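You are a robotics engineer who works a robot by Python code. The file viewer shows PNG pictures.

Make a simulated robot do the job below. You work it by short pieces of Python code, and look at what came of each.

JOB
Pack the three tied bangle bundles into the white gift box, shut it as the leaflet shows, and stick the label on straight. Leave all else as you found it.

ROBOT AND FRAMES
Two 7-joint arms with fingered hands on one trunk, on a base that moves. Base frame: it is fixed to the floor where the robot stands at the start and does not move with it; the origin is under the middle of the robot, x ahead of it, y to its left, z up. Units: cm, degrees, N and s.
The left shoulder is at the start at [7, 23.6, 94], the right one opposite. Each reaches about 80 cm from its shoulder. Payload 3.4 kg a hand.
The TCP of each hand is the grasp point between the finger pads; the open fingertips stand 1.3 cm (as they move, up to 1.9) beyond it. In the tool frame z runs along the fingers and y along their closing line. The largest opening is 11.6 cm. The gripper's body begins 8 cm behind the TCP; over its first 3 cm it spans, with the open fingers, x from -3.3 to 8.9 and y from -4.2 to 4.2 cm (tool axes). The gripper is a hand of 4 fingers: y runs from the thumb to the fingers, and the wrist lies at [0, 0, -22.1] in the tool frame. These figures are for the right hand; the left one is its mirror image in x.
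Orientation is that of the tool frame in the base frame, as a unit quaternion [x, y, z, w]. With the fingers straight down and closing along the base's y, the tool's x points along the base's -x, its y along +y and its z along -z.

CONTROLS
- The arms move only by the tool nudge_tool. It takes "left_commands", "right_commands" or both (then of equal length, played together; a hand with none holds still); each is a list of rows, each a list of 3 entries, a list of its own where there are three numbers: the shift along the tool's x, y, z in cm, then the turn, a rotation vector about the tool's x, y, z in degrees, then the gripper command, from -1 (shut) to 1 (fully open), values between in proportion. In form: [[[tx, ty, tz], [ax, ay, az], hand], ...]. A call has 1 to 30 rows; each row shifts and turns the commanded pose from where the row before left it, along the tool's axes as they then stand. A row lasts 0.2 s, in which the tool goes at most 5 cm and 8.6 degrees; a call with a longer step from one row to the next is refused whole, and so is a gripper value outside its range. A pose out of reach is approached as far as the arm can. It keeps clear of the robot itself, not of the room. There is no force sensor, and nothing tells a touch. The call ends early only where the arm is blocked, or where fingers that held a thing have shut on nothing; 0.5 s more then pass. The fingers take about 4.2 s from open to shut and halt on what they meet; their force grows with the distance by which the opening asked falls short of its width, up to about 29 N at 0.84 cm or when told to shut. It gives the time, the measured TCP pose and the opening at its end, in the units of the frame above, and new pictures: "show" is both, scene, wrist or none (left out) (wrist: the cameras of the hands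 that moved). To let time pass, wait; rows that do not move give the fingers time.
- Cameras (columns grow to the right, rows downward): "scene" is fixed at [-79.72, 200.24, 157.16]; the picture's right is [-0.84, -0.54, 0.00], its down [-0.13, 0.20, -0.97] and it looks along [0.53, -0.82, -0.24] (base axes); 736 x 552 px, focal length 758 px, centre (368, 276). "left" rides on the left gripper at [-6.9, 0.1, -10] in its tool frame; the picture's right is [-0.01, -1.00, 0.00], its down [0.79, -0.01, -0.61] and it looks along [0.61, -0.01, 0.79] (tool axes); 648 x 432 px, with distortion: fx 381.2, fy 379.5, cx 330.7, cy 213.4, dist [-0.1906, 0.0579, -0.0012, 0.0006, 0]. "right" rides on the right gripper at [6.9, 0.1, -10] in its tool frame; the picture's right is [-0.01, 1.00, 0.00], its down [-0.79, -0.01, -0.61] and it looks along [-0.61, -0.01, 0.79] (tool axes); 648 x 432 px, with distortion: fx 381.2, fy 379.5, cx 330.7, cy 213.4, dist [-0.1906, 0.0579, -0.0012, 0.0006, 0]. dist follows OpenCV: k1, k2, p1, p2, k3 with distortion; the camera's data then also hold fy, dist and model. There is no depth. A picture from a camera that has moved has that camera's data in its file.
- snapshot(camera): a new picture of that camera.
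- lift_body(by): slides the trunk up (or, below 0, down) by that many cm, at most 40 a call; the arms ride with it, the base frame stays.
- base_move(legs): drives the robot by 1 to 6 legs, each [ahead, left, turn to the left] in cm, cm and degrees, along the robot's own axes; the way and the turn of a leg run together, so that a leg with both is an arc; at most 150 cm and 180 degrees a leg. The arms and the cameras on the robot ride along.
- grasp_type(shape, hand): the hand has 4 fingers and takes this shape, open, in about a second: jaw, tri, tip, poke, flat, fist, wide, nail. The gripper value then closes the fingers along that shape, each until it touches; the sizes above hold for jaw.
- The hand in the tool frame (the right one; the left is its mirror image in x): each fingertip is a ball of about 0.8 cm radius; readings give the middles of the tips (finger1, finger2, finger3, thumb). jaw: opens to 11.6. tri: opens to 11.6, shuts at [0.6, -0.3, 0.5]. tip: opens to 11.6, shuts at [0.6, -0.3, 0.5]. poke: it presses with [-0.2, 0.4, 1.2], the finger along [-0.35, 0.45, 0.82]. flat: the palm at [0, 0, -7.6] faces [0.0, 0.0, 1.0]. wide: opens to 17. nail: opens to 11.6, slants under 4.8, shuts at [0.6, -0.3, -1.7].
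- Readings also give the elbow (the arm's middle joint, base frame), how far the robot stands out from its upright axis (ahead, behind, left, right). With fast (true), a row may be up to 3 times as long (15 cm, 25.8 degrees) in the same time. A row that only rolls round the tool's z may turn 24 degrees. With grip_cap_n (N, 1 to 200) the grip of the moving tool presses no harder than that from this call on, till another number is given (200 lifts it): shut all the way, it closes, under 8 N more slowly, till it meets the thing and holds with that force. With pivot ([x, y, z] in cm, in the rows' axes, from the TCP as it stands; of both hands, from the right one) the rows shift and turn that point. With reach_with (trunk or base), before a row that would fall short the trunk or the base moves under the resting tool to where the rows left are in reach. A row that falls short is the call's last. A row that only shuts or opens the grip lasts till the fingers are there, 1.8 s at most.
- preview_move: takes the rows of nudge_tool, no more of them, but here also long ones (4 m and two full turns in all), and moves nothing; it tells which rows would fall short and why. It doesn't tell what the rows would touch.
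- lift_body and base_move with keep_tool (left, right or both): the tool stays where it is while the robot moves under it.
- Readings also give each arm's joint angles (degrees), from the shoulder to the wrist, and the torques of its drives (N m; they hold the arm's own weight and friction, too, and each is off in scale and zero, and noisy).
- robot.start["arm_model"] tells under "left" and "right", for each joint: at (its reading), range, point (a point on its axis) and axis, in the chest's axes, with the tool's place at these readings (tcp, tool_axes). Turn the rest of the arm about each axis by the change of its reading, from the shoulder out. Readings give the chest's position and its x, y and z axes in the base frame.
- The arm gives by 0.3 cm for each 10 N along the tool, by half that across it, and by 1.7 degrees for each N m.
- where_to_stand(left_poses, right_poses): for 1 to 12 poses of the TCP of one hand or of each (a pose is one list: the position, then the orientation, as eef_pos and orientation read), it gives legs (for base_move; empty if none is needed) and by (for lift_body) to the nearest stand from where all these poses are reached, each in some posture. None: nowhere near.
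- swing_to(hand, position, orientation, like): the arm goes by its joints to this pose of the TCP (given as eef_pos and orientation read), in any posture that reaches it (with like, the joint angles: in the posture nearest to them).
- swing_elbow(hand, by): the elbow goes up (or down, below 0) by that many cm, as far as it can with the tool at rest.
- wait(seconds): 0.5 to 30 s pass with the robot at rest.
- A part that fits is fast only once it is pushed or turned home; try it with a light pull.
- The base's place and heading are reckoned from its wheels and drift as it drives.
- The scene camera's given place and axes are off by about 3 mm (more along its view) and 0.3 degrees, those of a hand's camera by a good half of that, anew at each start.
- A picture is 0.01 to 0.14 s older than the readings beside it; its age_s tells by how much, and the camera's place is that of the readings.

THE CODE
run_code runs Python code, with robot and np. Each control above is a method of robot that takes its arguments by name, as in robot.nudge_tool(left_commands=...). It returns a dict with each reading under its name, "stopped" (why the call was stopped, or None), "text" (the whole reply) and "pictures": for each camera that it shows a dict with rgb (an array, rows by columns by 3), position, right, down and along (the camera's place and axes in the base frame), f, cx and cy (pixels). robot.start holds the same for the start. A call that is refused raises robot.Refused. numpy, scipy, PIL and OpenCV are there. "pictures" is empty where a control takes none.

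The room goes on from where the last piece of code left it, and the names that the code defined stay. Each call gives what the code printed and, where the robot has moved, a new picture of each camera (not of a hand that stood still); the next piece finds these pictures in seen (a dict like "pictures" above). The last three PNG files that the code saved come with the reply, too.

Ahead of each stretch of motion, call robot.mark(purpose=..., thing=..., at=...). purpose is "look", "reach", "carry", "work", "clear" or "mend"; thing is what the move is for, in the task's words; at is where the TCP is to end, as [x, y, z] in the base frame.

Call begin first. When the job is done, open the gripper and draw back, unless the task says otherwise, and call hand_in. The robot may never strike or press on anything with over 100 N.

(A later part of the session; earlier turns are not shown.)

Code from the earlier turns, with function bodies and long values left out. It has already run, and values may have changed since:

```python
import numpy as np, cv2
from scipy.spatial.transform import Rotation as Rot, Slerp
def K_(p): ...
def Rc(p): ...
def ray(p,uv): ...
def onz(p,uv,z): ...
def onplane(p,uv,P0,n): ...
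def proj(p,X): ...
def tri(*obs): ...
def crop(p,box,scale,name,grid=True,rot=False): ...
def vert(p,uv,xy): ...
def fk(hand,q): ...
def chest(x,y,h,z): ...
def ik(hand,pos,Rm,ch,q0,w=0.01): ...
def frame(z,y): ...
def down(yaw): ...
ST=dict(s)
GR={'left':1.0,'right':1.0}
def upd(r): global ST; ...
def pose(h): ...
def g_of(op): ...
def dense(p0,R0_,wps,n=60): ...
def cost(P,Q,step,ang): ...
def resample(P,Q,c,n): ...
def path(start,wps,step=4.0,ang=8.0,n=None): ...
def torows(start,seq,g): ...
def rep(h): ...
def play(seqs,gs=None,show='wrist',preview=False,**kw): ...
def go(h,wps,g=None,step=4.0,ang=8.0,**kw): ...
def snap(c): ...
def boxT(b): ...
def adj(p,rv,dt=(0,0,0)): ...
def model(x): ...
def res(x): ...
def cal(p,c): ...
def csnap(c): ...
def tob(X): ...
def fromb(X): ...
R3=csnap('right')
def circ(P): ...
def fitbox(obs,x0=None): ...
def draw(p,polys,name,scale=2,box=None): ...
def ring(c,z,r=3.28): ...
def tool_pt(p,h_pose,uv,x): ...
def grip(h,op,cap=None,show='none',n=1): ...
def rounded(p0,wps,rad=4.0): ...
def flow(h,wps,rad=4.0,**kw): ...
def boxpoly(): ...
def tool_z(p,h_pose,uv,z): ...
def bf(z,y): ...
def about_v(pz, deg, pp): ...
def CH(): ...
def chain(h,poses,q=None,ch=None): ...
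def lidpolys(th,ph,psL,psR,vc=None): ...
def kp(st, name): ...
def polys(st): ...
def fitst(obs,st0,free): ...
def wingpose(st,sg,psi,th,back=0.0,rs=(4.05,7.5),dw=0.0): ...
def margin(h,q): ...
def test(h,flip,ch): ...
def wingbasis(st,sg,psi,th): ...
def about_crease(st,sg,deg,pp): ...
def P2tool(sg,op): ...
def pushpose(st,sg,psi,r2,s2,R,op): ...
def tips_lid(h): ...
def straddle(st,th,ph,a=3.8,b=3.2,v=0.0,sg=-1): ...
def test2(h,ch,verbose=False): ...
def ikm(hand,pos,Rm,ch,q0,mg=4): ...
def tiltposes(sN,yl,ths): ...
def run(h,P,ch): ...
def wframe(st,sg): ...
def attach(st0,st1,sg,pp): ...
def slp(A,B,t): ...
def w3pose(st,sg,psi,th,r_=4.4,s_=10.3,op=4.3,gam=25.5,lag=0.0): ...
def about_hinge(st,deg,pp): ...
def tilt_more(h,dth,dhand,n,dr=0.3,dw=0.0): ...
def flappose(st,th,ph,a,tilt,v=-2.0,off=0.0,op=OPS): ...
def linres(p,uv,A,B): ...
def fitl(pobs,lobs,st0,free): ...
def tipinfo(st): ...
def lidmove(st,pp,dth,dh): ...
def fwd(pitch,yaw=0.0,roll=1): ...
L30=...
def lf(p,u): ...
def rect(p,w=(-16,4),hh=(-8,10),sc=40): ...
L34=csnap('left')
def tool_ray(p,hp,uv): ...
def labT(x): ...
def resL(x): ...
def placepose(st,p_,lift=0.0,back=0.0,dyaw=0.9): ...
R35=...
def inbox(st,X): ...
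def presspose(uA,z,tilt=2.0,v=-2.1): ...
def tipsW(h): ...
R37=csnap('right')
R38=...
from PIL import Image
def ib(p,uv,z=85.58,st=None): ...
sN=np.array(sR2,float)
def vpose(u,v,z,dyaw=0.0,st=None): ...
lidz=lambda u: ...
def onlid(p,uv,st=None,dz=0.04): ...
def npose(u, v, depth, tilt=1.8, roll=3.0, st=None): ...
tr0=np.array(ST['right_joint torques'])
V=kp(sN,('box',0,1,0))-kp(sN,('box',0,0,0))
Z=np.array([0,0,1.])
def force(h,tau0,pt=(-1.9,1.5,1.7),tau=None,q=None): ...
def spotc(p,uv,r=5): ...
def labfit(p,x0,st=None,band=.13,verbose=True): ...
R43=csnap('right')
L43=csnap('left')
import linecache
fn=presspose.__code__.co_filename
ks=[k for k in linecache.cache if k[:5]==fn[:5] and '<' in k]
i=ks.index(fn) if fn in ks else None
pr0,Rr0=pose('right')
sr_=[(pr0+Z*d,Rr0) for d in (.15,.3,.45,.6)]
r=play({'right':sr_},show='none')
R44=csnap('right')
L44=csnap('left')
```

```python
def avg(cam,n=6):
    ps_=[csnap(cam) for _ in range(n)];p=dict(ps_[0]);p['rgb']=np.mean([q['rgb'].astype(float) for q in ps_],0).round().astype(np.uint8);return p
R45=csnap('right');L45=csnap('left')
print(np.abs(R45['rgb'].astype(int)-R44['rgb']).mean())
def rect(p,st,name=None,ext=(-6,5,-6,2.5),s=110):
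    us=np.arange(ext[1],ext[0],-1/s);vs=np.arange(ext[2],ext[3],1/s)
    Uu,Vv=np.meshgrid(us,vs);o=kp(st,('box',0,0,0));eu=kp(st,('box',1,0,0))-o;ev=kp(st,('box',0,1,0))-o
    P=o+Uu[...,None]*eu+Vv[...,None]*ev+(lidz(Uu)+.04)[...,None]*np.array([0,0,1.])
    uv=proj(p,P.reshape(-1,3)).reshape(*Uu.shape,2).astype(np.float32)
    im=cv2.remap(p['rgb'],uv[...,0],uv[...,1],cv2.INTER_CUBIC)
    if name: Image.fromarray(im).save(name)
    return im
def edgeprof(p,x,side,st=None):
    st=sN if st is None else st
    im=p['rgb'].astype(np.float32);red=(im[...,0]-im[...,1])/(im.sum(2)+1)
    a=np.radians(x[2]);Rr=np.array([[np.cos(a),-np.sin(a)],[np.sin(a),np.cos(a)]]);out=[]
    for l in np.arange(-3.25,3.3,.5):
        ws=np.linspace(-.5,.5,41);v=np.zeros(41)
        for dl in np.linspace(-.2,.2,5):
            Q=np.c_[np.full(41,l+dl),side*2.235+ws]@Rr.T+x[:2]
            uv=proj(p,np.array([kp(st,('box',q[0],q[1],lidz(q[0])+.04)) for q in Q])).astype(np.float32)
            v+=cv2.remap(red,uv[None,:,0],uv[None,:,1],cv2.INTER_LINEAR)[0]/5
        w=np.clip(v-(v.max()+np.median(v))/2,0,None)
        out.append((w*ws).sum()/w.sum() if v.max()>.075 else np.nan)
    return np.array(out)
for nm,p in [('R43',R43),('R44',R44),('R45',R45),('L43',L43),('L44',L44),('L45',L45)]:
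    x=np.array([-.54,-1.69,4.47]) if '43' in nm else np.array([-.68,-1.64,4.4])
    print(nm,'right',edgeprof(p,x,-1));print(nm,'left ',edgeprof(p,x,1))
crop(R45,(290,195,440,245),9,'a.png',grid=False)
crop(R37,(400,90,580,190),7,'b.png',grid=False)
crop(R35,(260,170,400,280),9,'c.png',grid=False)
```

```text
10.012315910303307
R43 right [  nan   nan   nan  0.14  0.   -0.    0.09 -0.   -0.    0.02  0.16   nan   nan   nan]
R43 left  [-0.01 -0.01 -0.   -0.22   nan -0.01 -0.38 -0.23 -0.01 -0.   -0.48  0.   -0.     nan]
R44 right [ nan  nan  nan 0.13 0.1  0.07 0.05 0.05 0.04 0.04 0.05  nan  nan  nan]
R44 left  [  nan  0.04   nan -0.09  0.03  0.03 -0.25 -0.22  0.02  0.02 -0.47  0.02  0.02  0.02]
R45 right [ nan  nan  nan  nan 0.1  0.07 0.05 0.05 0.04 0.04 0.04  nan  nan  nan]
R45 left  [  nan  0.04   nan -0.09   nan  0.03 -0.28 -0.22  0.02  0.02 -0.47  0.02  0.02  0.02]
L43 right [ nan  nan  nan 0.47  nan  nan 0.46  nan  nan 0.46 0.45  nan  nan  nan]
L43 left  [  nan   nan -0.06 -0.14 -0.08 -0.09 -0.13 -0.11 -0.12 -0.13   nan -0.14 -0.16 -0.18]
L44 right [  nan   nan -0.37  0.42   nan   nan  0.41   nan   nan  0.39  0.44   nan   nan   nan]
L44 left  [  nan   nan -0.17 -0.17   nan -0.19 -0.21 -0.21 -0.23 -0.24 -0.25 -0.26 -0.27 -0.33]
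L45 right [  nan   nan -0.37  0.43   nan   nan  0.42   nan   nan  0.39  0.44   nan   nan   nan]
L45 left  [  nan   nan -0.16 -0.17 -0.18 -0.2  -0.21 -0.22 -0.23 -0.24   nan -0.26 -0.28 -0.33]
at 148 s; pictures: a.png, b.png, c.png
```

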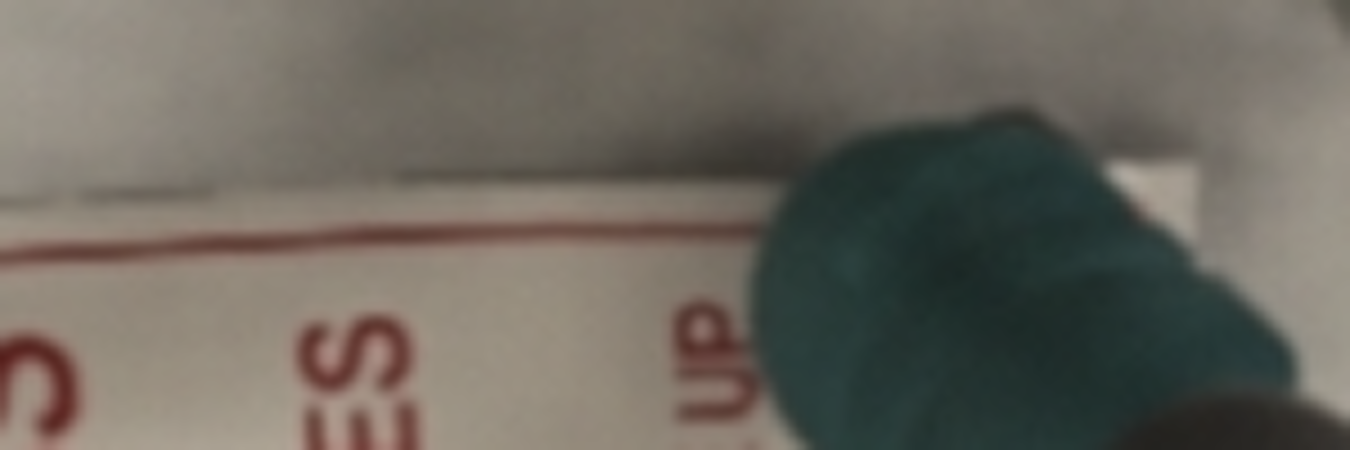

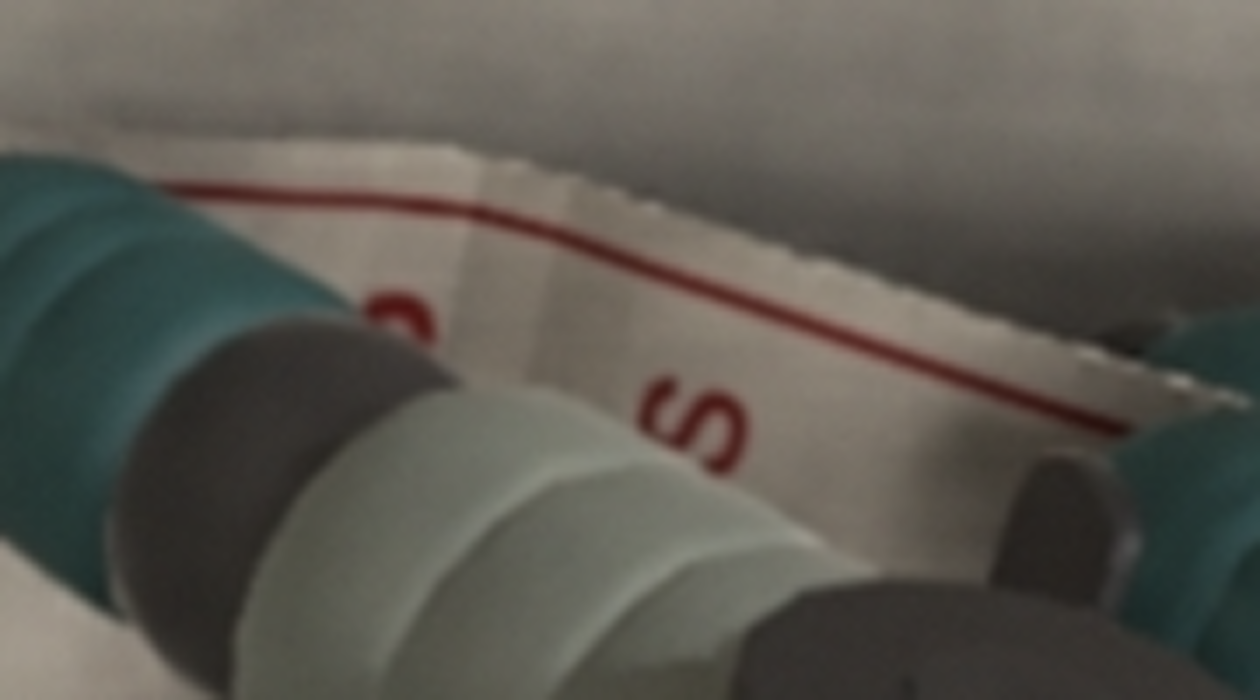

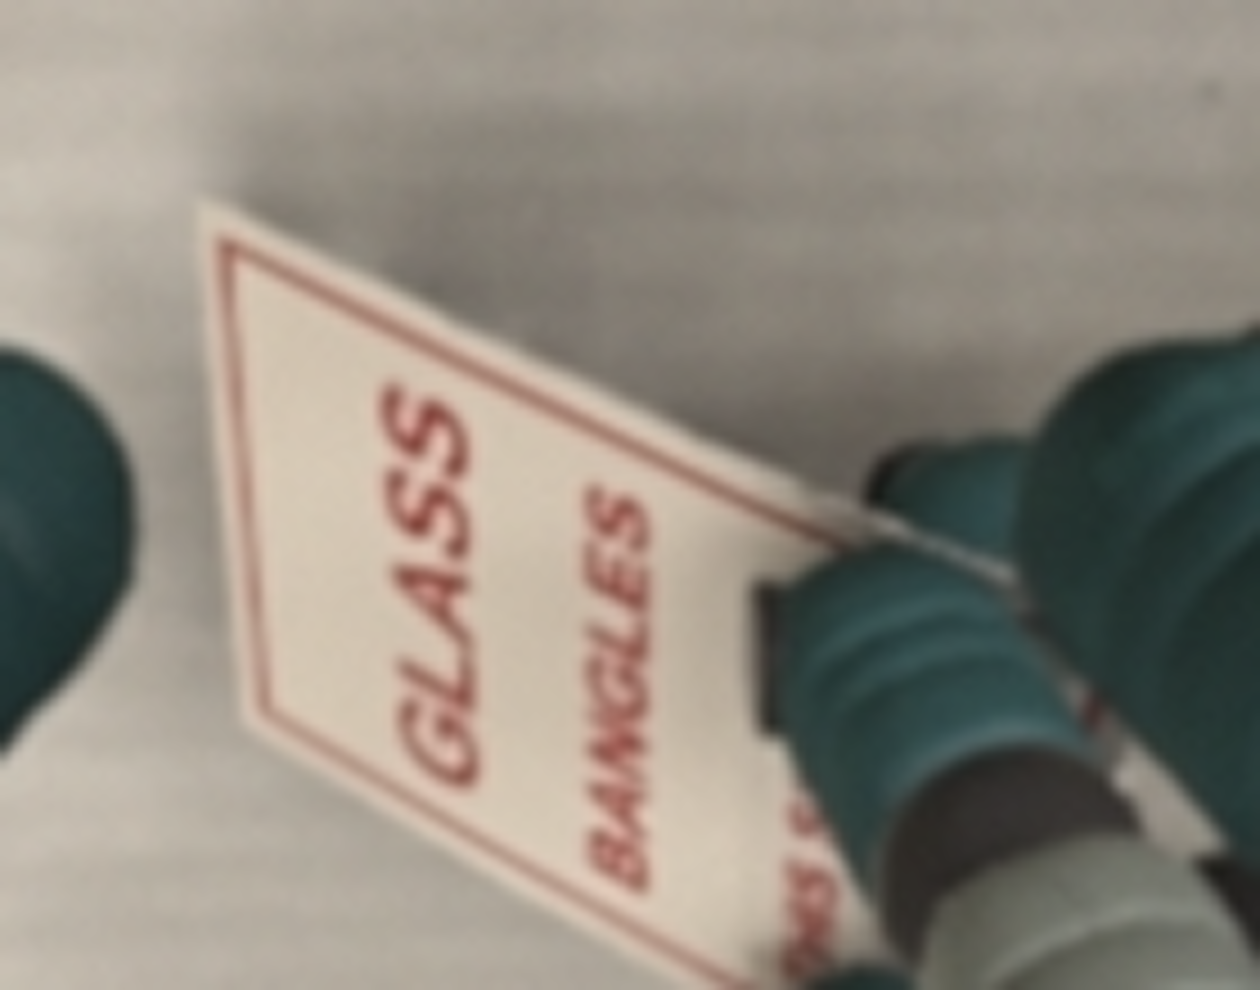

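```python
sP=fitst([(('box',7.87,-12.26,85.6),R44,(86.5,22.5)),(('box',-7.87,-12.26,85.6),R44,(564.5,39.5))],sN,[0,1,2])
print(labfit(R44,np.array([-.62,-2.31,5.8]),sP))
pr0,Rr0=pose('right')
Rq=Rot.from_euler('z',sP[2]+5.9,degrees=True).as_matrix()@bf([0.025,0,-1],[0,1,0])
Tq=(kp(sP,('box',-3.0,-2.9,88.6))-Rq@[0.9,0,0],Rq)
chain('right',path(pose('right'),[Tq],n=4))
print(ST["right joints allow a turn about the tool's z of"])
crop(R44,(70,5,150,65),10,'a.png');crop(R44,(510,15,590,75),10,'b.png')
pl0,Rl0=pose('left')
print([inbox(sP,x) for x in tipsW('left')])
n=12
sr_=path(pose('right'),[(pr0+Z*1.2,Rr0),Tq],n=n)
sl_=[(pl0+V*1.2*min(1,i/5),Rl0) for i in range(n)]
pv=play({'left':sl_,'right':sr_},preview=True)
```

```text
state [-0.43  3.51 -2.33 90.   90.   90.   90.  ] res [-1.4  0.3  1.3  0.4]
label u,v,yaw,hl,hw [-0.61 -2.36  5.78  3.56  2.22] 384
[-0.61 -2.36  5.78  3.56  2.22]
   right [-1.47 -2.52 87.89] [ 83.  36. -85. 111. -97.  94.  95.] 0.0 elb [-13. -30. 109.] wr [ -2.  -2. 110.]
   right [-1.87 -1.42 88.14] [ 82.  35. -84. 111. -97.  94. 118.] 0.0 elb [-13. -29. 109.] wr [ -2.  -1. 110.]
   right [-2.26 -0.31 88.38] [ 81.  34. -83. 111. -97.  95. 141.] 0.0 elb [-12. -29. 109.] wr [ -3.  -0. 111.]
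   right [-2.65  0.79 88.62] [ 81.  32. -82. 111. -98.  95. 164.] 0.0 elb [-12. -28. 108.] wr [ -3.   1. 111.]
[100.0, -240.0]
[array([-0.69,  9.35, 86.38]), array([-0.6 ,  5.49, 86.56]), array([ 2.33,  5.58, 87.58]), array([ 2.22,  9.34, 87.75])]
12 rows; every row is in reach
left fingertips at the last pose, as now bent (base frame): [[62.4, -10.3, 86.1], [63.0, -14.0, 86.2], [65.9, -13.4, 87.2], [65.2, -9.7, 87.4]]
right fingertips at the last pose, as now bent (base frame): [[60.6, -21.6, 88.0], [64.3, -20.6, 88.2], [65.6, -25.6, 88.1], [62.0, -26.6, 88.0]]
at 148 s; pictures: scene, a.png, b.png
```

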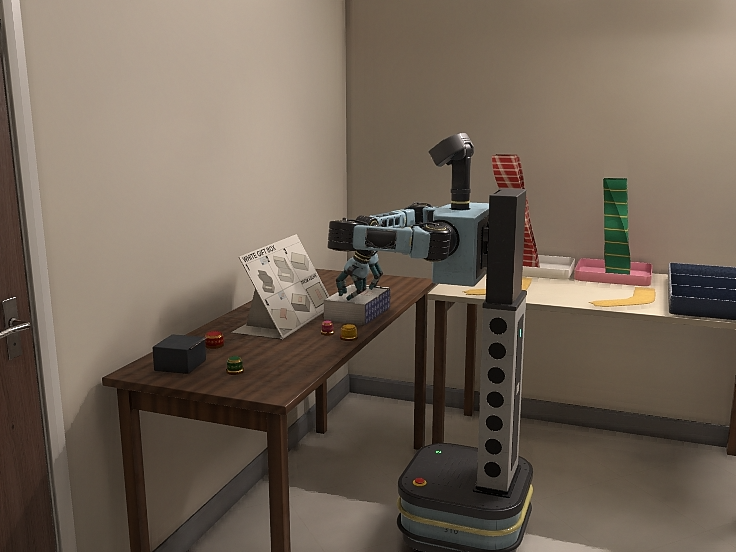

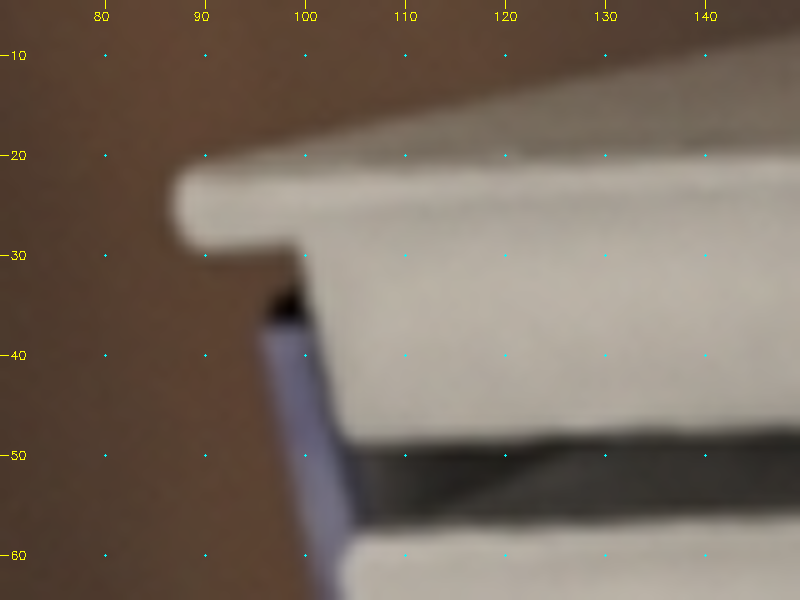

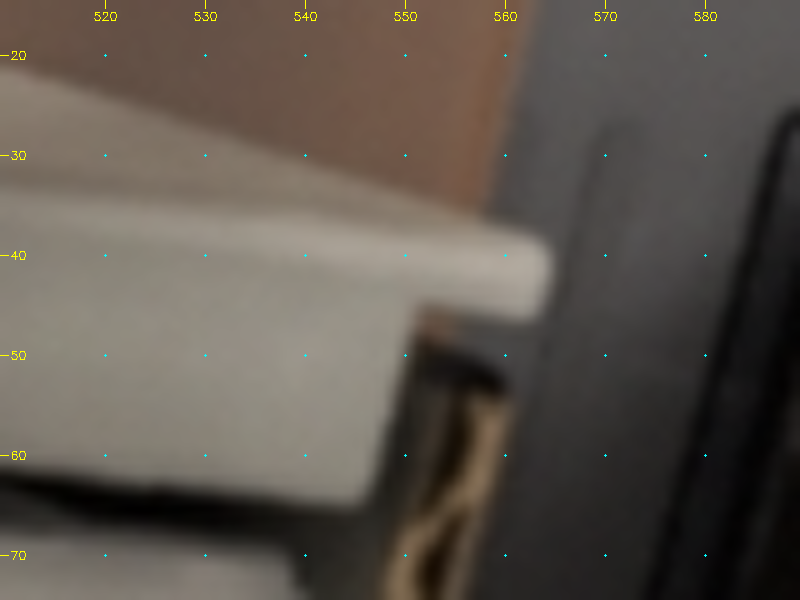

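```python
robot.mark(purpose='mend',thing='label',at=list(map(float,Tq[0])))
pr0,Rr0=pose('right');pl0,Rl0=pose('left')
V=kp(sP,('box',0,1,0))-kp(sP,('box',0,0,0));U=kp(sP,('box',1,0,0))-kp(sP,('box',0,0,0))
Rm=slp(Rr0,Rq,0.25)
sr_=path(pose('right'),[(pr0+Z*1.7,Rm)],n=4)
sl_=[(pl0+Z*a+V*b_,Rl0) for a,b_ in ((.6,0),(1.2,.1),(1.35,.7),(1.2,1.25))]
r=play({'left':sl_,'right':sr_},show='none')
r=upd(robot.grasp_type(shape='nail',hand='right'));GR['right']=1.0
print(r['stopped'],ST['right_opening'],ST['right_fingertips'])
pr0,Rr0=pose('right');pl0,Rl0=pose('left')
n=11
sr_=[(pr0+(Tq[0]-pr0)*((i+1)/n)**1.7,slp(Rr0,Rq,min(1,(i+1)/(n-1)))) for i in range(n)]
sl_=[(pl0-Z*min(1.1,.25*(i+1)),Rl0) for i in range(n)]
pv=play({'left':sl_,'right':sr_},{'right':g_of(5.3)},preview=True)
if 'every row is in reach' in pv['text']:
    r=play({'left':sl_,'right':sr_},{'right':g_of(5.3)},show='none')
    print(r['stopped'],ST['right_fingertips'],[inbox(sP,x) for x in tipsW('right')],[inbox(sP,x) for x in tipsW('left')])
    print(ST['left_joint torques'],ST['right_joint torques'])
    R46=csnap('right');L46=csnap('left')
    crop(R46,(0,0,648,432),2,'a.png');crop(L46,(180,240,460,420),5,'b.png')
```

```text
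left pos [ 64.02 -11.73  88.35] z [ 0.37  0.08 -0.93] y [-0.9  -0.19 -0.38] open 1.59 q [97.6, 29.2, -102.5, 119.2, -111.3, 79.8, 94.1] elb [46.4, 14.91, 114.38]
   err [ 0.04  0.1  -0.36] 0.18 rows 4 t 148.9
right pos [ 65.56 -27.58  89.34] z [ 0.03 -0.04 -1.  ] y [-0.98  0.17 -0.03] open 3.5 q [84.0, 37.7, -84.2, 111.5, -95.5, 96.1, 94.6] elb [58.86, -56.59, 109.67]
   err [ 0.04  0.04 -0.01] 0.39 rows 4 t 148.9
None 11.56 [[1.9, 6.39, 0.4], [-1.85, 6.31, 0.52], [-1.95, -6.53, 0.52], [1.79, -6.47, 0.46]]
11 rows; every row is in reach
left fingertips at the last pose, as now bent (base frame): [[62.4, -10.2, 86.2], [63.2, -13.9, 86.2], [66.0, -13.4, 87.3], [65.2, -9.6, 87.5]]
right fingertips at the last pose, as now bent (base frame): [[59.6, -18.0, 88.1], [63.2, -17.0, 88.2], [66.6, -29.5, 88.1], [63.0, -30.4, 88.0]]
left pos [ 63.99 -11.66  87.41] z [ 0.37  0.08 -0.93] y [-0.9  -0.19 -0.38] open 1.58 q [96.5, 29.0, -103.5, 119.0, -112.9, 79.1, 94.6] elb [46.55, 14.75, 114.43]
   err [-0.03  0.07  0.17] 0.0 rows 11 t 152.5
right pos [ 63.08 -23.58  88.64] z [ 0.03  0.01 -1.  ] y [-0.26  0.97  0.  ] open 5.33 q [80.9, 32.3, -82.8, 112.2, -98.0, 94.4, 165.2] elb [59.57, -54.2, 108.4]
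   err [-0.01  0.03  0.02] 0.24 rows 11 t 152.5
None [[1.93, 3.31, -1.05], [-1.89, 3.34, -0.99], [-1.95, -3.23, -0.98], [1.81, -3.27, -0.96]] [array([-4.4 ,  0.31, 89.64]), array([-0.61,  0.74, 89.69]), array([ 0.13, -5.79, 89.67]), array([-3.6 , -6.22, 89.54])] [array([-0.61, 10.66, 86.43]), array([-0.39,  6.89, 86.43]), array([ 2.37,  6.99, 87.47]), array([ 2.25, 10.75, 87.66])]
[9.64, 0.72, 3.58, -0.06, -0.06, 0.16, -0.07] [10.98, -0.53, 7.24, -0.01, 0.03, 0.09, 0.09]
at 152 s; pictures: scene, right, left, a.png, b.png
```

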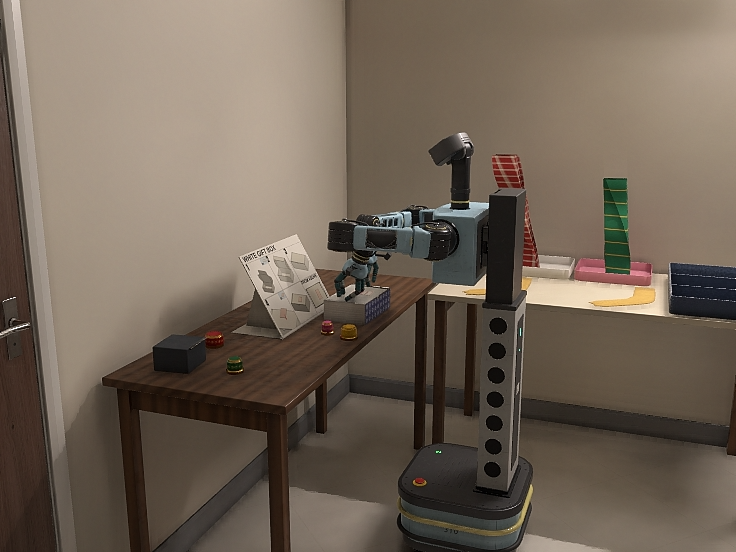

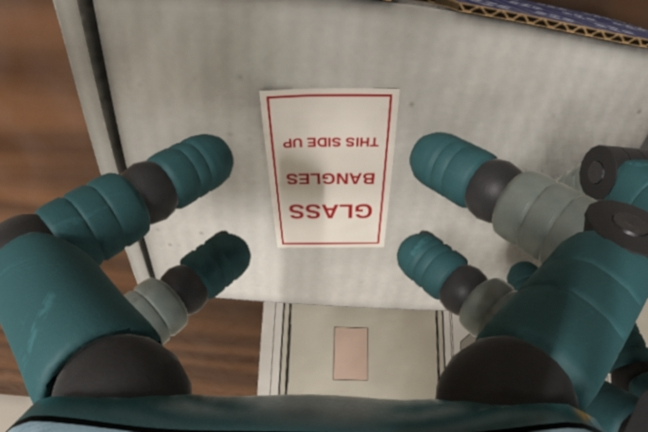

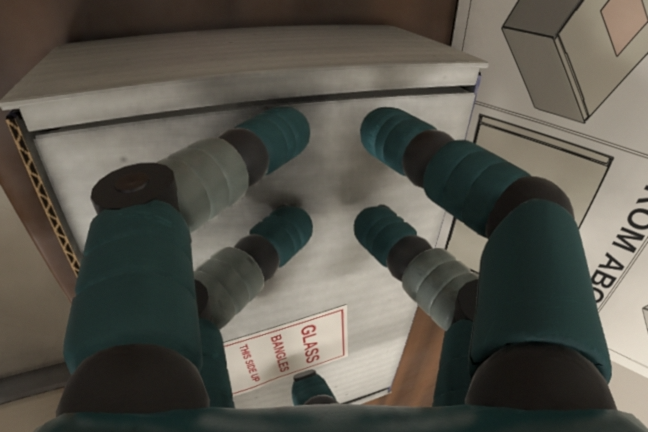

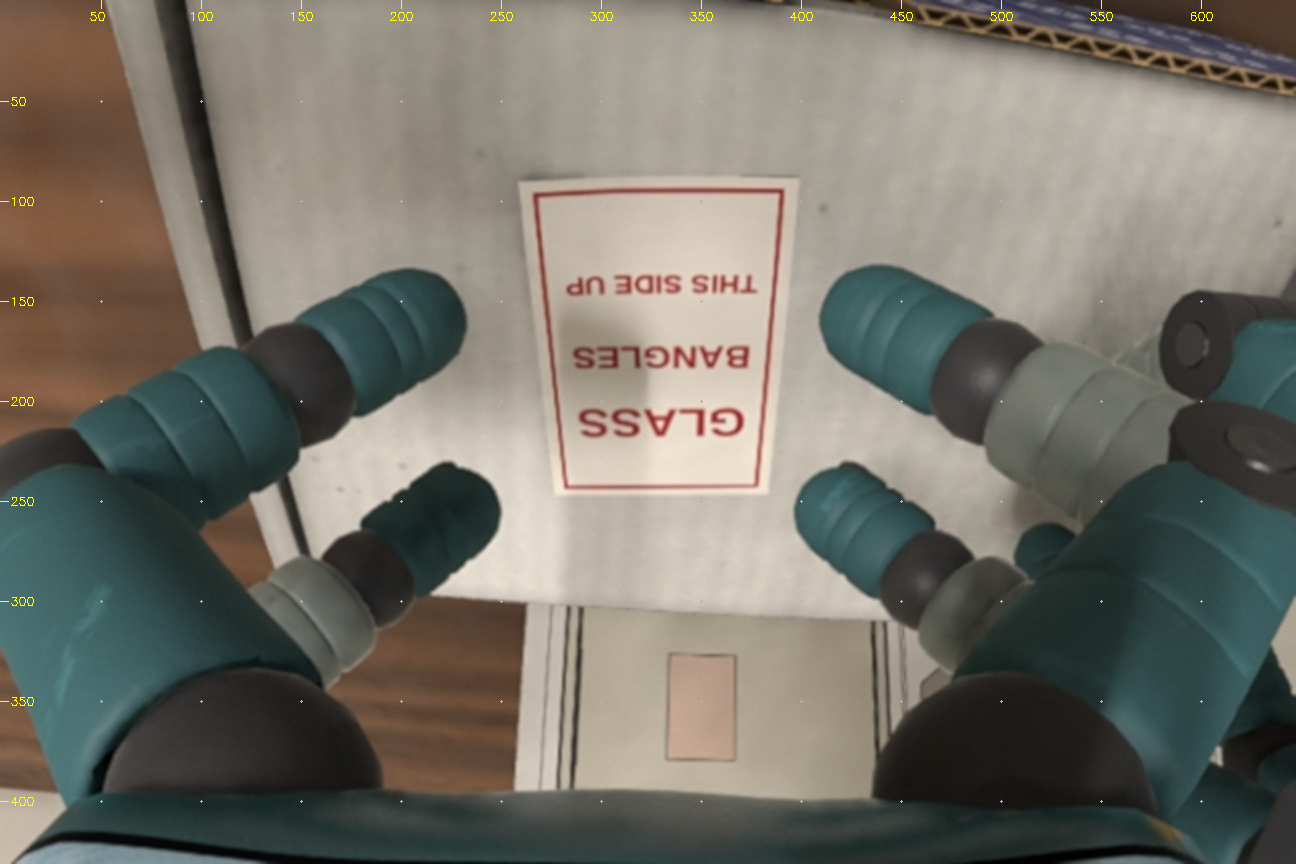

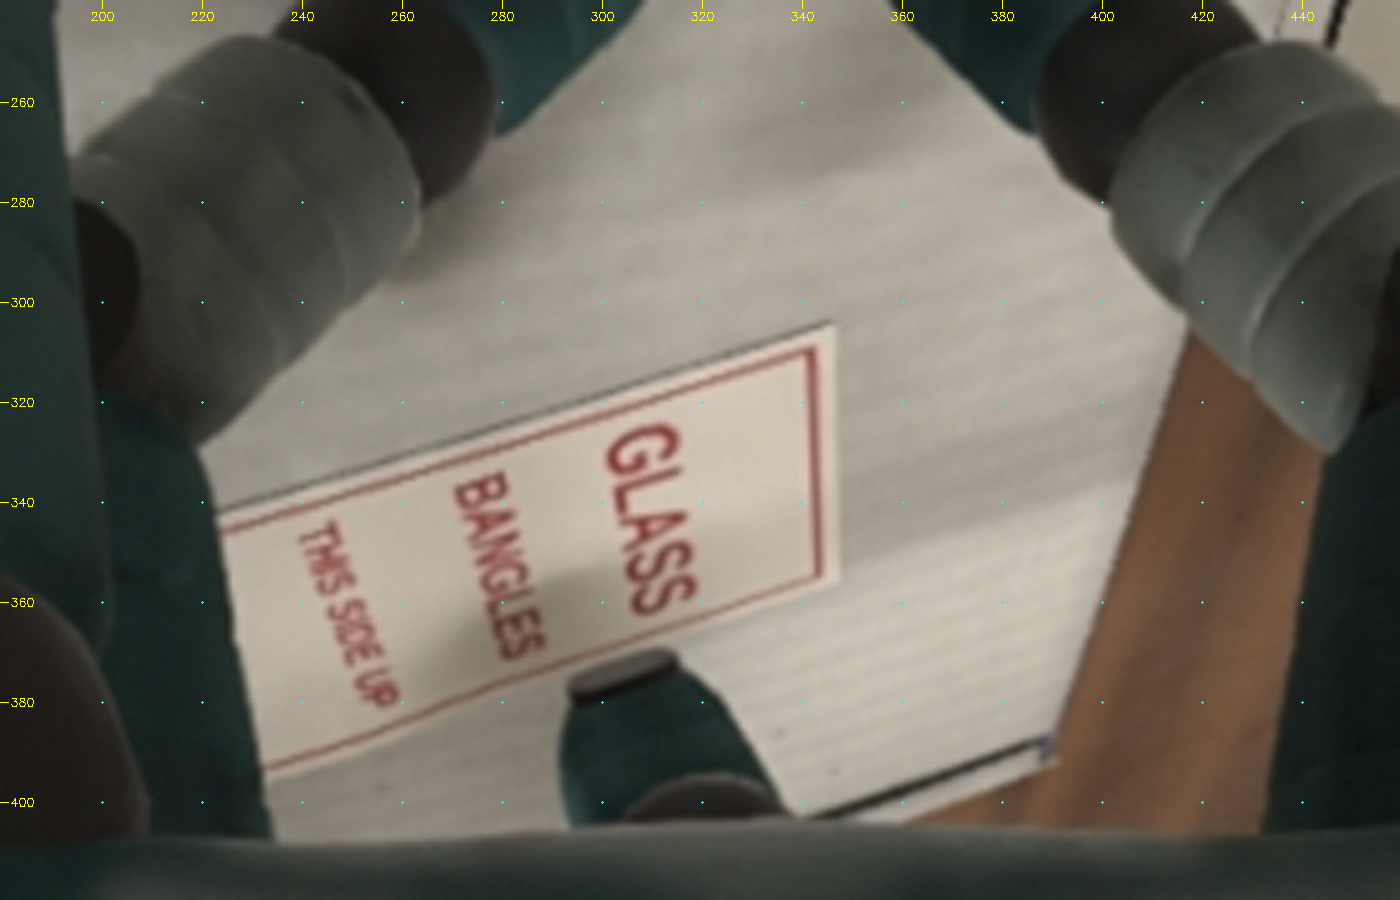

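```python
x46=labfit(R46,np.array([-.62,-2.31,5.8]),sP)
im=rect(R46,sP,ext=(-6,5,-6.5,2),s=100);Image.fromarray(im).save('a.png')
crop(R46,(240,70,420,160),8,'b.png',grid=False)
for nm,p in [('R46',R46)]: print(edgeprof(p,x46,-1,sP),edgeprof(p,x46,1,sP))
for n,uv in dict(nR=(259.5,90),nL=(399,89),fR=(277.5,246.5),fL=(383,246),h1=(220,298),h2=(440,310),rim1=(56,0),rim2=(97,170),f1=(480,12),f2=(640,42)).items(): print(n,onlid(R46,uv,sP),ib(R46,uv,85.6,sP))
p_,R_=pose('right')
for nm,a,b_ in [('nail far-left, near end',(423,231.5),(294,377))]:
    X,e=tri((R46,a),(L46,b_));print(nm,inbox(sP,X),e,R_.T@(X-p_))
for nm,a,b_ in [('nail far-right, near end',(223,231.5),(294,377))]:
    X,e=tri((R46,a),(L46,b_));print(nm,inbox(sP,X),e,R_.T@(X-p_))
print([proj(L46,x) for x in tipsW('right')])
crop(L46,(275,355,345,410),16,'c.png')
```

```text
label u,v,yaw,hl,hw [-0.67 -2.57  5.95  3.59  2.25] 1237
[-0.01 -0.01 -0.01 -0.01 -0.01 -0.01  0.07 -0.01 -0.01 -0.01  0.16 -0.01 -0.02 -0.02] [ 0.02  0.02  0.02 -0.17  0.01  0.01 -0.2  -0.19  0.01  0.01 -0.48  0.01  0.01  0.01]
nR [-4.23 -5.46 85.34] [-4.33 -5.42 85.6 ]
nL [-4.74 -0.44 85.33] [-4.83 -0.5  85.6 ]
fR [ 3.37 -4.68 85.53] [ 3.31 -4.67 85.6 ]
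fL [ 2.88  0.32 85.52] [ 2.8  0.3 85.6]
h1 [ 7.58 -7.84 85.64] [ 7.63 -7.86 85.6 ]
h2 [ 7.53  4.55 85.64] [ 7.58  4.57 85.6 ]
rim1 [ -7.15 -12.6   85.27] [ -7.2  -12.37  85.6 ]
rim2 [ -0.28 -12.71  85.44] [ -0.39 -12.6   85.6 ]
f1 [-7.79  1.79 85.26] [-7.83  1.66 85.6 ]
f2 [-7.85  8.24 85.25] [-7.89  7.94 85.6 ]
nail far-left, near end [-1.04  0.67 88.76] [0.05, 0.05] [-1.43  3.32 -0.07]
nail far-right, near end [ 0.88 -6.62 85.78] [1.18, 1.18] [-2.5  -4.14  2.92]
[array([221.01, 425.09]), array([312.8 , 392.64]), array([323.26, 444.35]), array([255.31, 468.68])]
at 152 s; pictures: a.png, b.png, c.png
```

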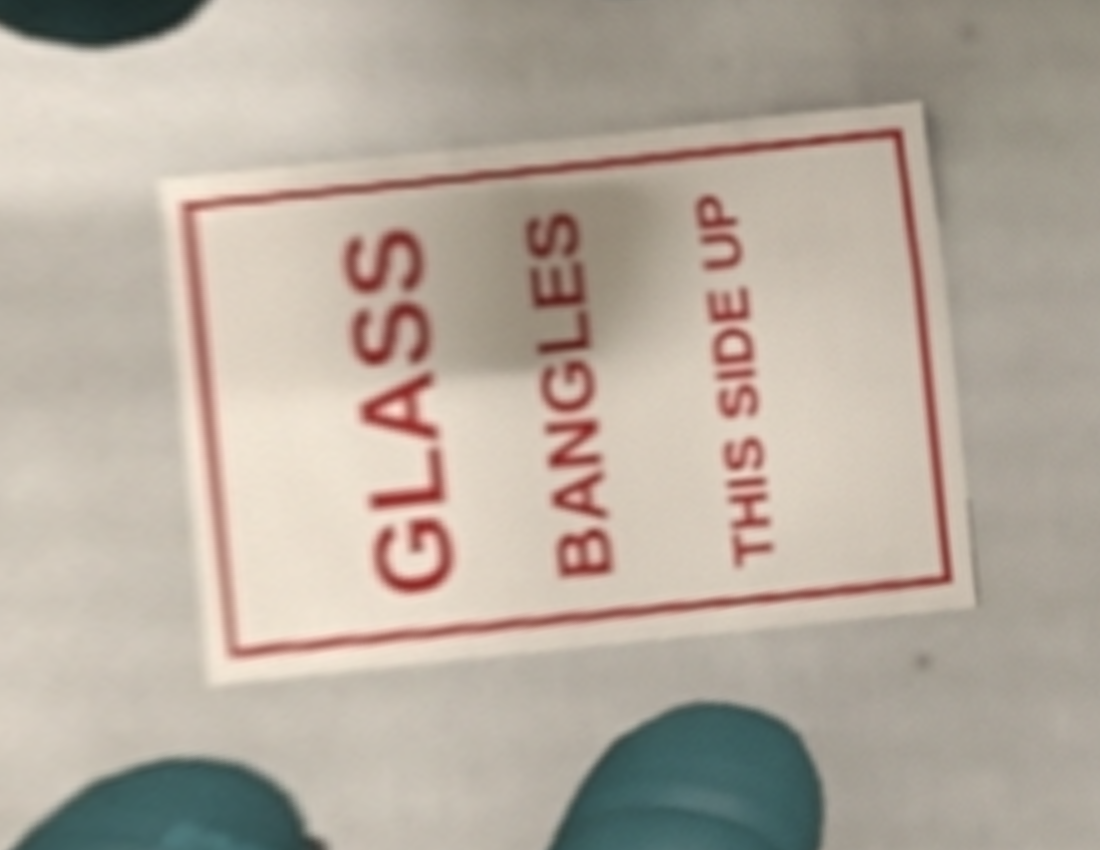

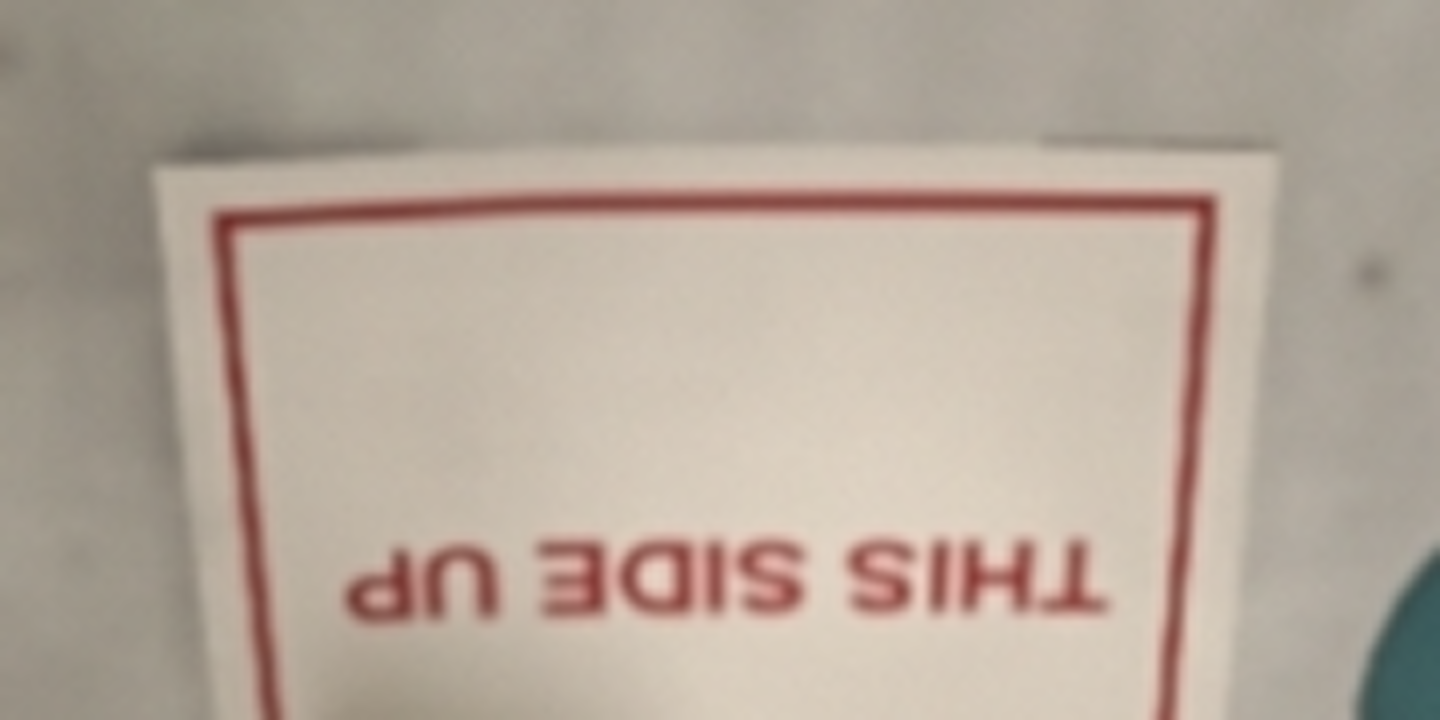

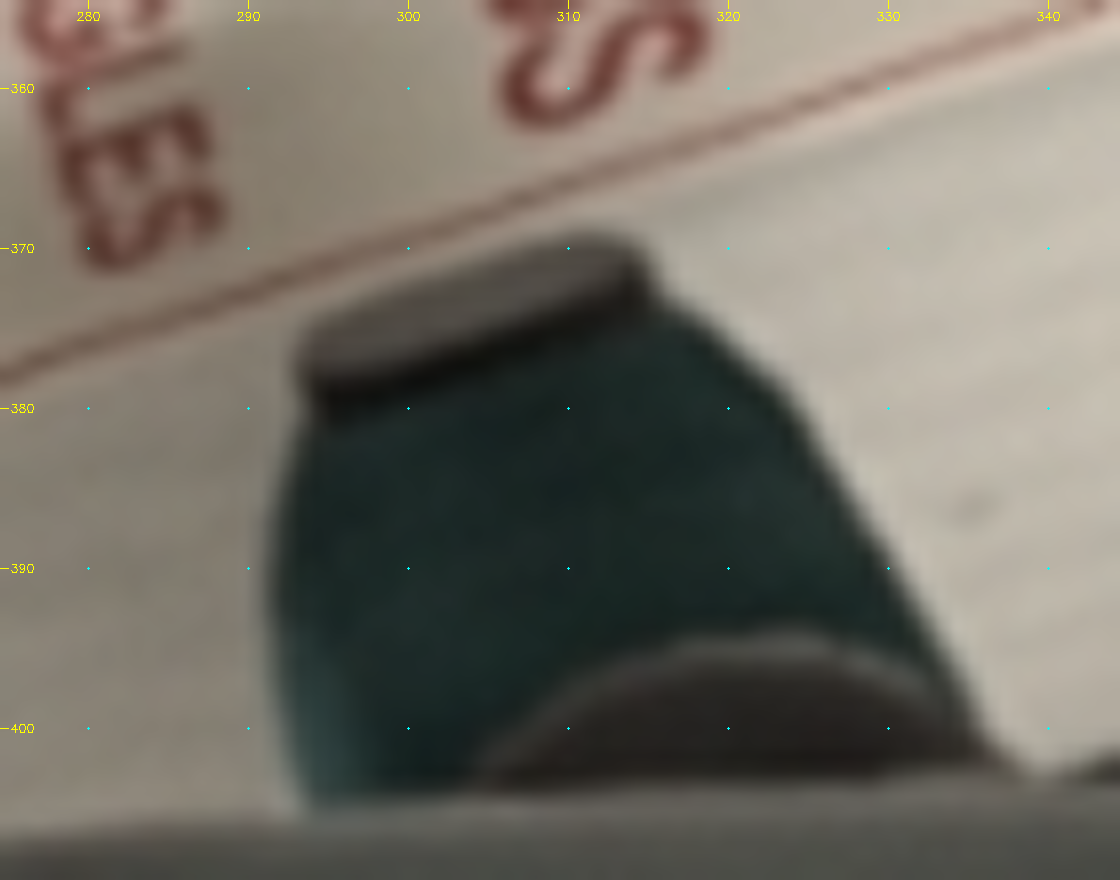

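```python
print([proj(R46,x) for x in tipsW('right')])
LC=np.array([-0.64,-2.45]);LY=5.9
def lpose(l,w,ztcp):
    a=np.radians(LY);q=LC+l*np.array([np.cos(a),np.sin(a)])+w*np.array([-np.sin(a),np.cos(a)])
    return kp(sP,('box',q[0],q[1],lidz(q[0])+ztcp)),Rq
T=lpose(-1.3,0,0.75)
robot.mark(purpose='work',thing='label',at=list(map(float,T[0])))
r=play({'right':path(pose('right'),[T],n=6)},{'right':g_of(2.6)},show='none')
print(r['stopped'],ST['right_fingertips'],[inbox(sP,x) for x in tipsW('right')]);print(ST['right_joint torques'])
tr1=np.array(ST['right_joint torques'])
R47=csnap('right');L47=csnap('left')
crop(R47,(100,60,560,360),3,'a.png');crop(L47,(180,240,460,420),5,'b.png')
labfit(R47,np.array([-.62,-2.5,5.8]),sP)
```

```text
[array([446.5, 159.7]), array([427.07, 257.91]), array([233.25, 259.89]), array([210.82, 163.31])]
right pos [ 63.06 -23.38  86.13] z [ 0.03  0.01 -1.  ] y [-0.26  0.97  0.  ] open 2.63 q [78.7, 31.8, -84.9, 111.2, -101.0, 92.0, 164.8] elb [59.47, -54.08, 107.24]
   err [-0.17 -0.02  0.02] 0.24 rows 6 t 154.1
None [[1.89, 2.11, -1.76], [-1.86, 2.08, -1.87], [-1.91, -2.12, -1.72], [1.77, -2.14, -1.7]] [array([-4.25, -0.68, 87.84]), array([-0.52, -0.32, 88.06]), array([-0.03, -4.5 , 87.9 ]), array([-3.69, -4.89, 87.77])]
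[10.41, -0.05, 6.8, 0.07, -0.04, -0.09, 0.11]
label u,v,yaw,hl,hw [-0.67 -2.6   5.98  3.6   2.25] 984
at 154 s; pictures: scene, right, a.png, b.png
```

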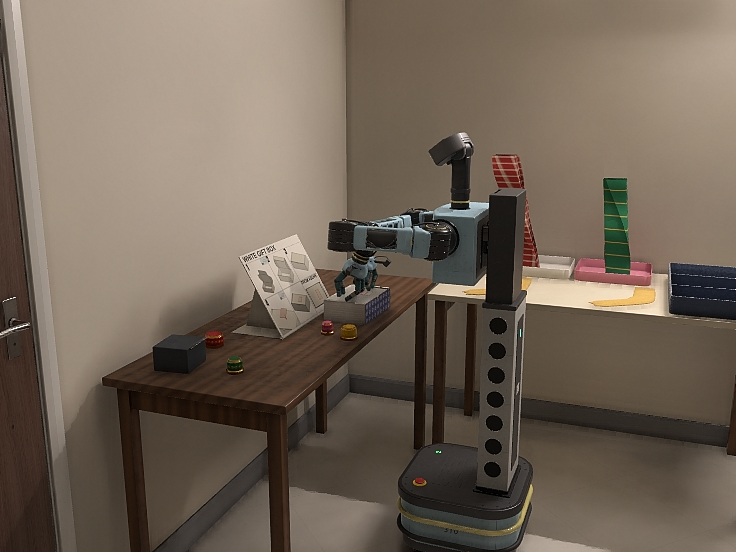

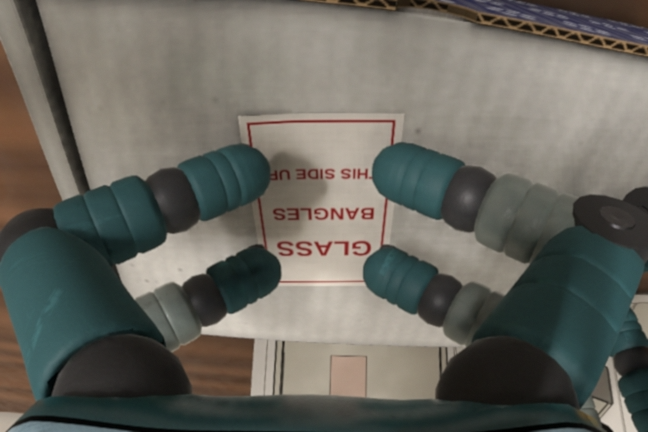

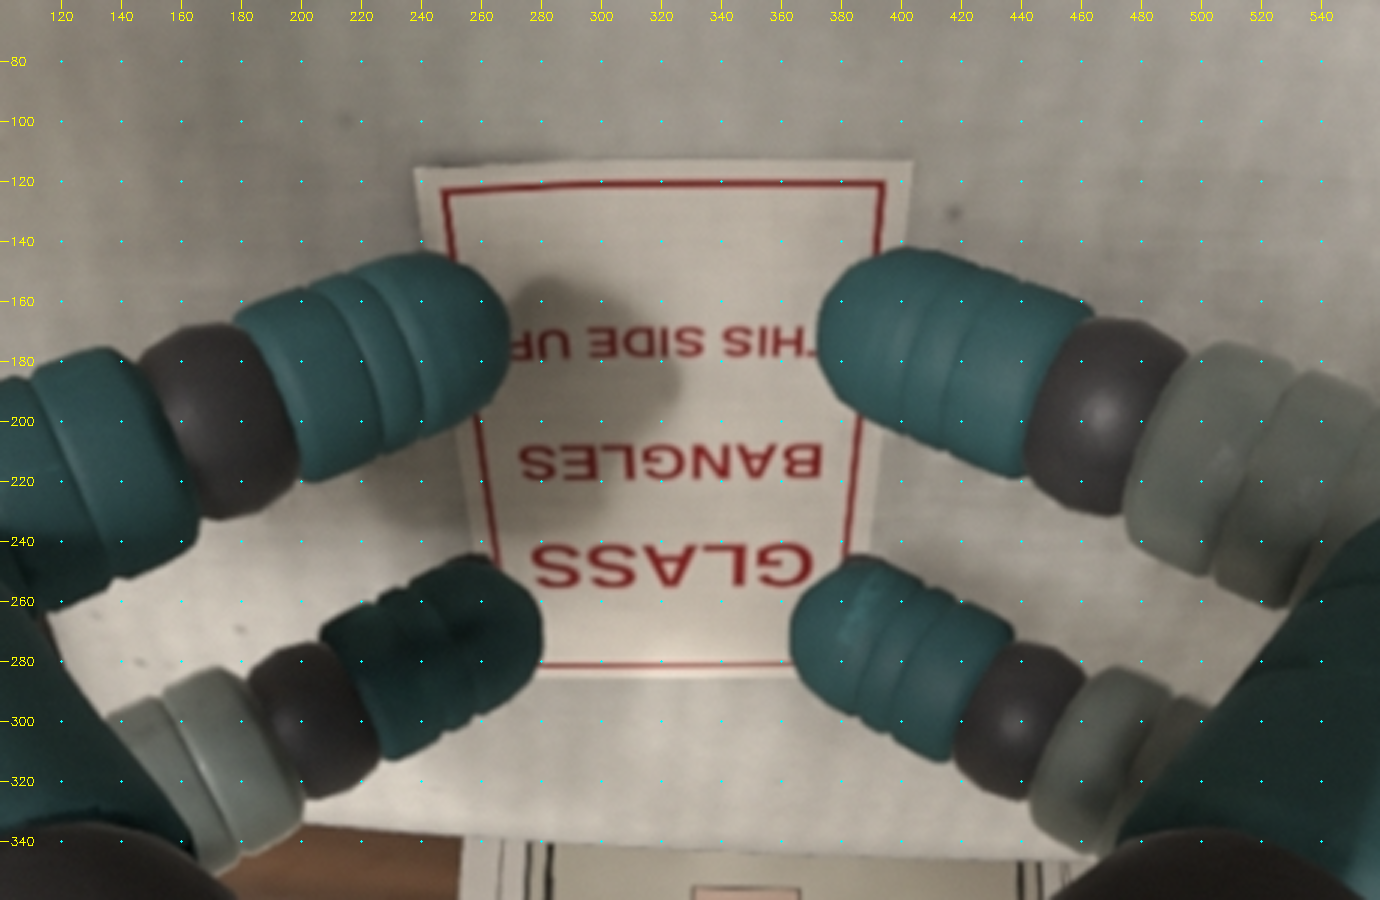

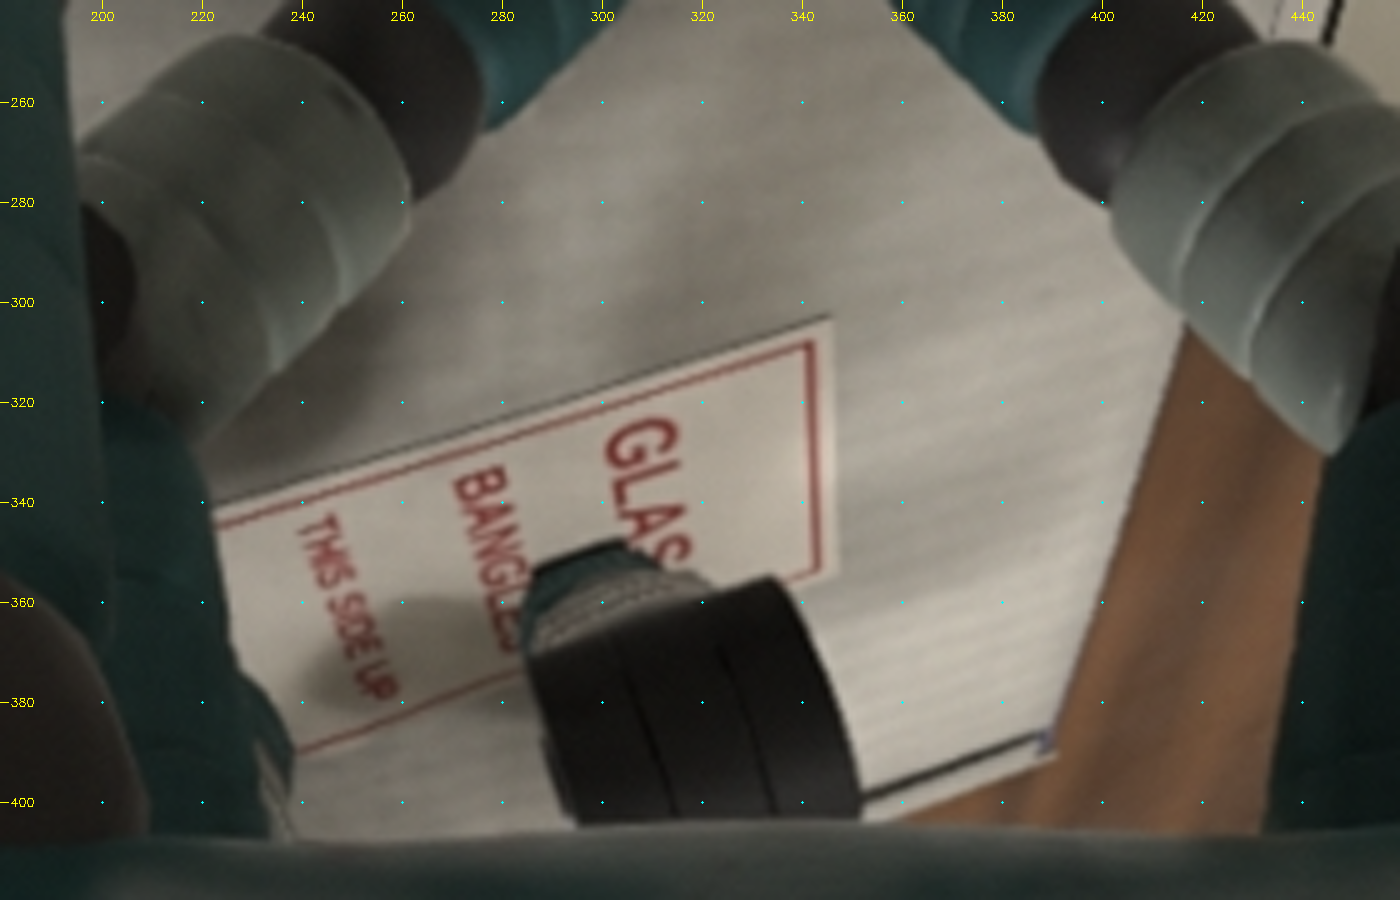

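```python
LC=np.array([-0.67,-2.47])
T=lpose(-1.2,0,-1.05)
robot.mark(purpose='work',thing='label',at=list(map(float,T[0])))
r=play({'right':[lpose(-1.2,0,z) for z in (.45,.1,-.3,-.7,-1.05,-1.05)]},{'right':g_of(2.0)},show='none')
print(r['stopped'],ST['right_fingertips'],[inbox(sP,x) for x in tipsW('right')]);force('right',tr1,pt=(0,0,-.5))
R48=csnap('right');L48=csnap('left')
crop(R48,(100,60,560,360),3,'a.png');crop(L48,(180,240,460,420),5,'b.png')
labfit(R48,np.array([-.62,-2.5,5.8]),sP)
```

```text
right pos [ 63.4  -23.23  84.59] z [ 0.02  0.01 -1.  ] y [-0.26  0.97  0.  ] open 1.99 q [77.3, 31.4, -86.0, 109.5, -102.4, 90.7, 163.7] elb [59.26, -53.74, 106.95]
   err [0.1  0.13 0.28] 0.06 rows 6 t 155.9
None [[1.84, 1.75, -1.75], [-1.89, 1.69, -1.81], [-1.93, -1.75, -1.83], [1.85, -1.77, -1.75]] [array([-3.79, -0.94, 86.3 ]), array([-0.08, -0.61, 86.45]), array([ 0.31, -4.03, 86.47]), array([-3.44, -4.44, 86.29])]
right force by hand (u,v,z) [ 1.19 -0.22 -8.  ] res [ 0.15  0.55 -0.21  0.59 -0.02 -0.13 -0.01]
label u,v,yaw,hl,hw [-0.47 -2.68  5.71  3.65  2.27] 991
at 156 s; pictures: scene, right, a.png, b.png
```

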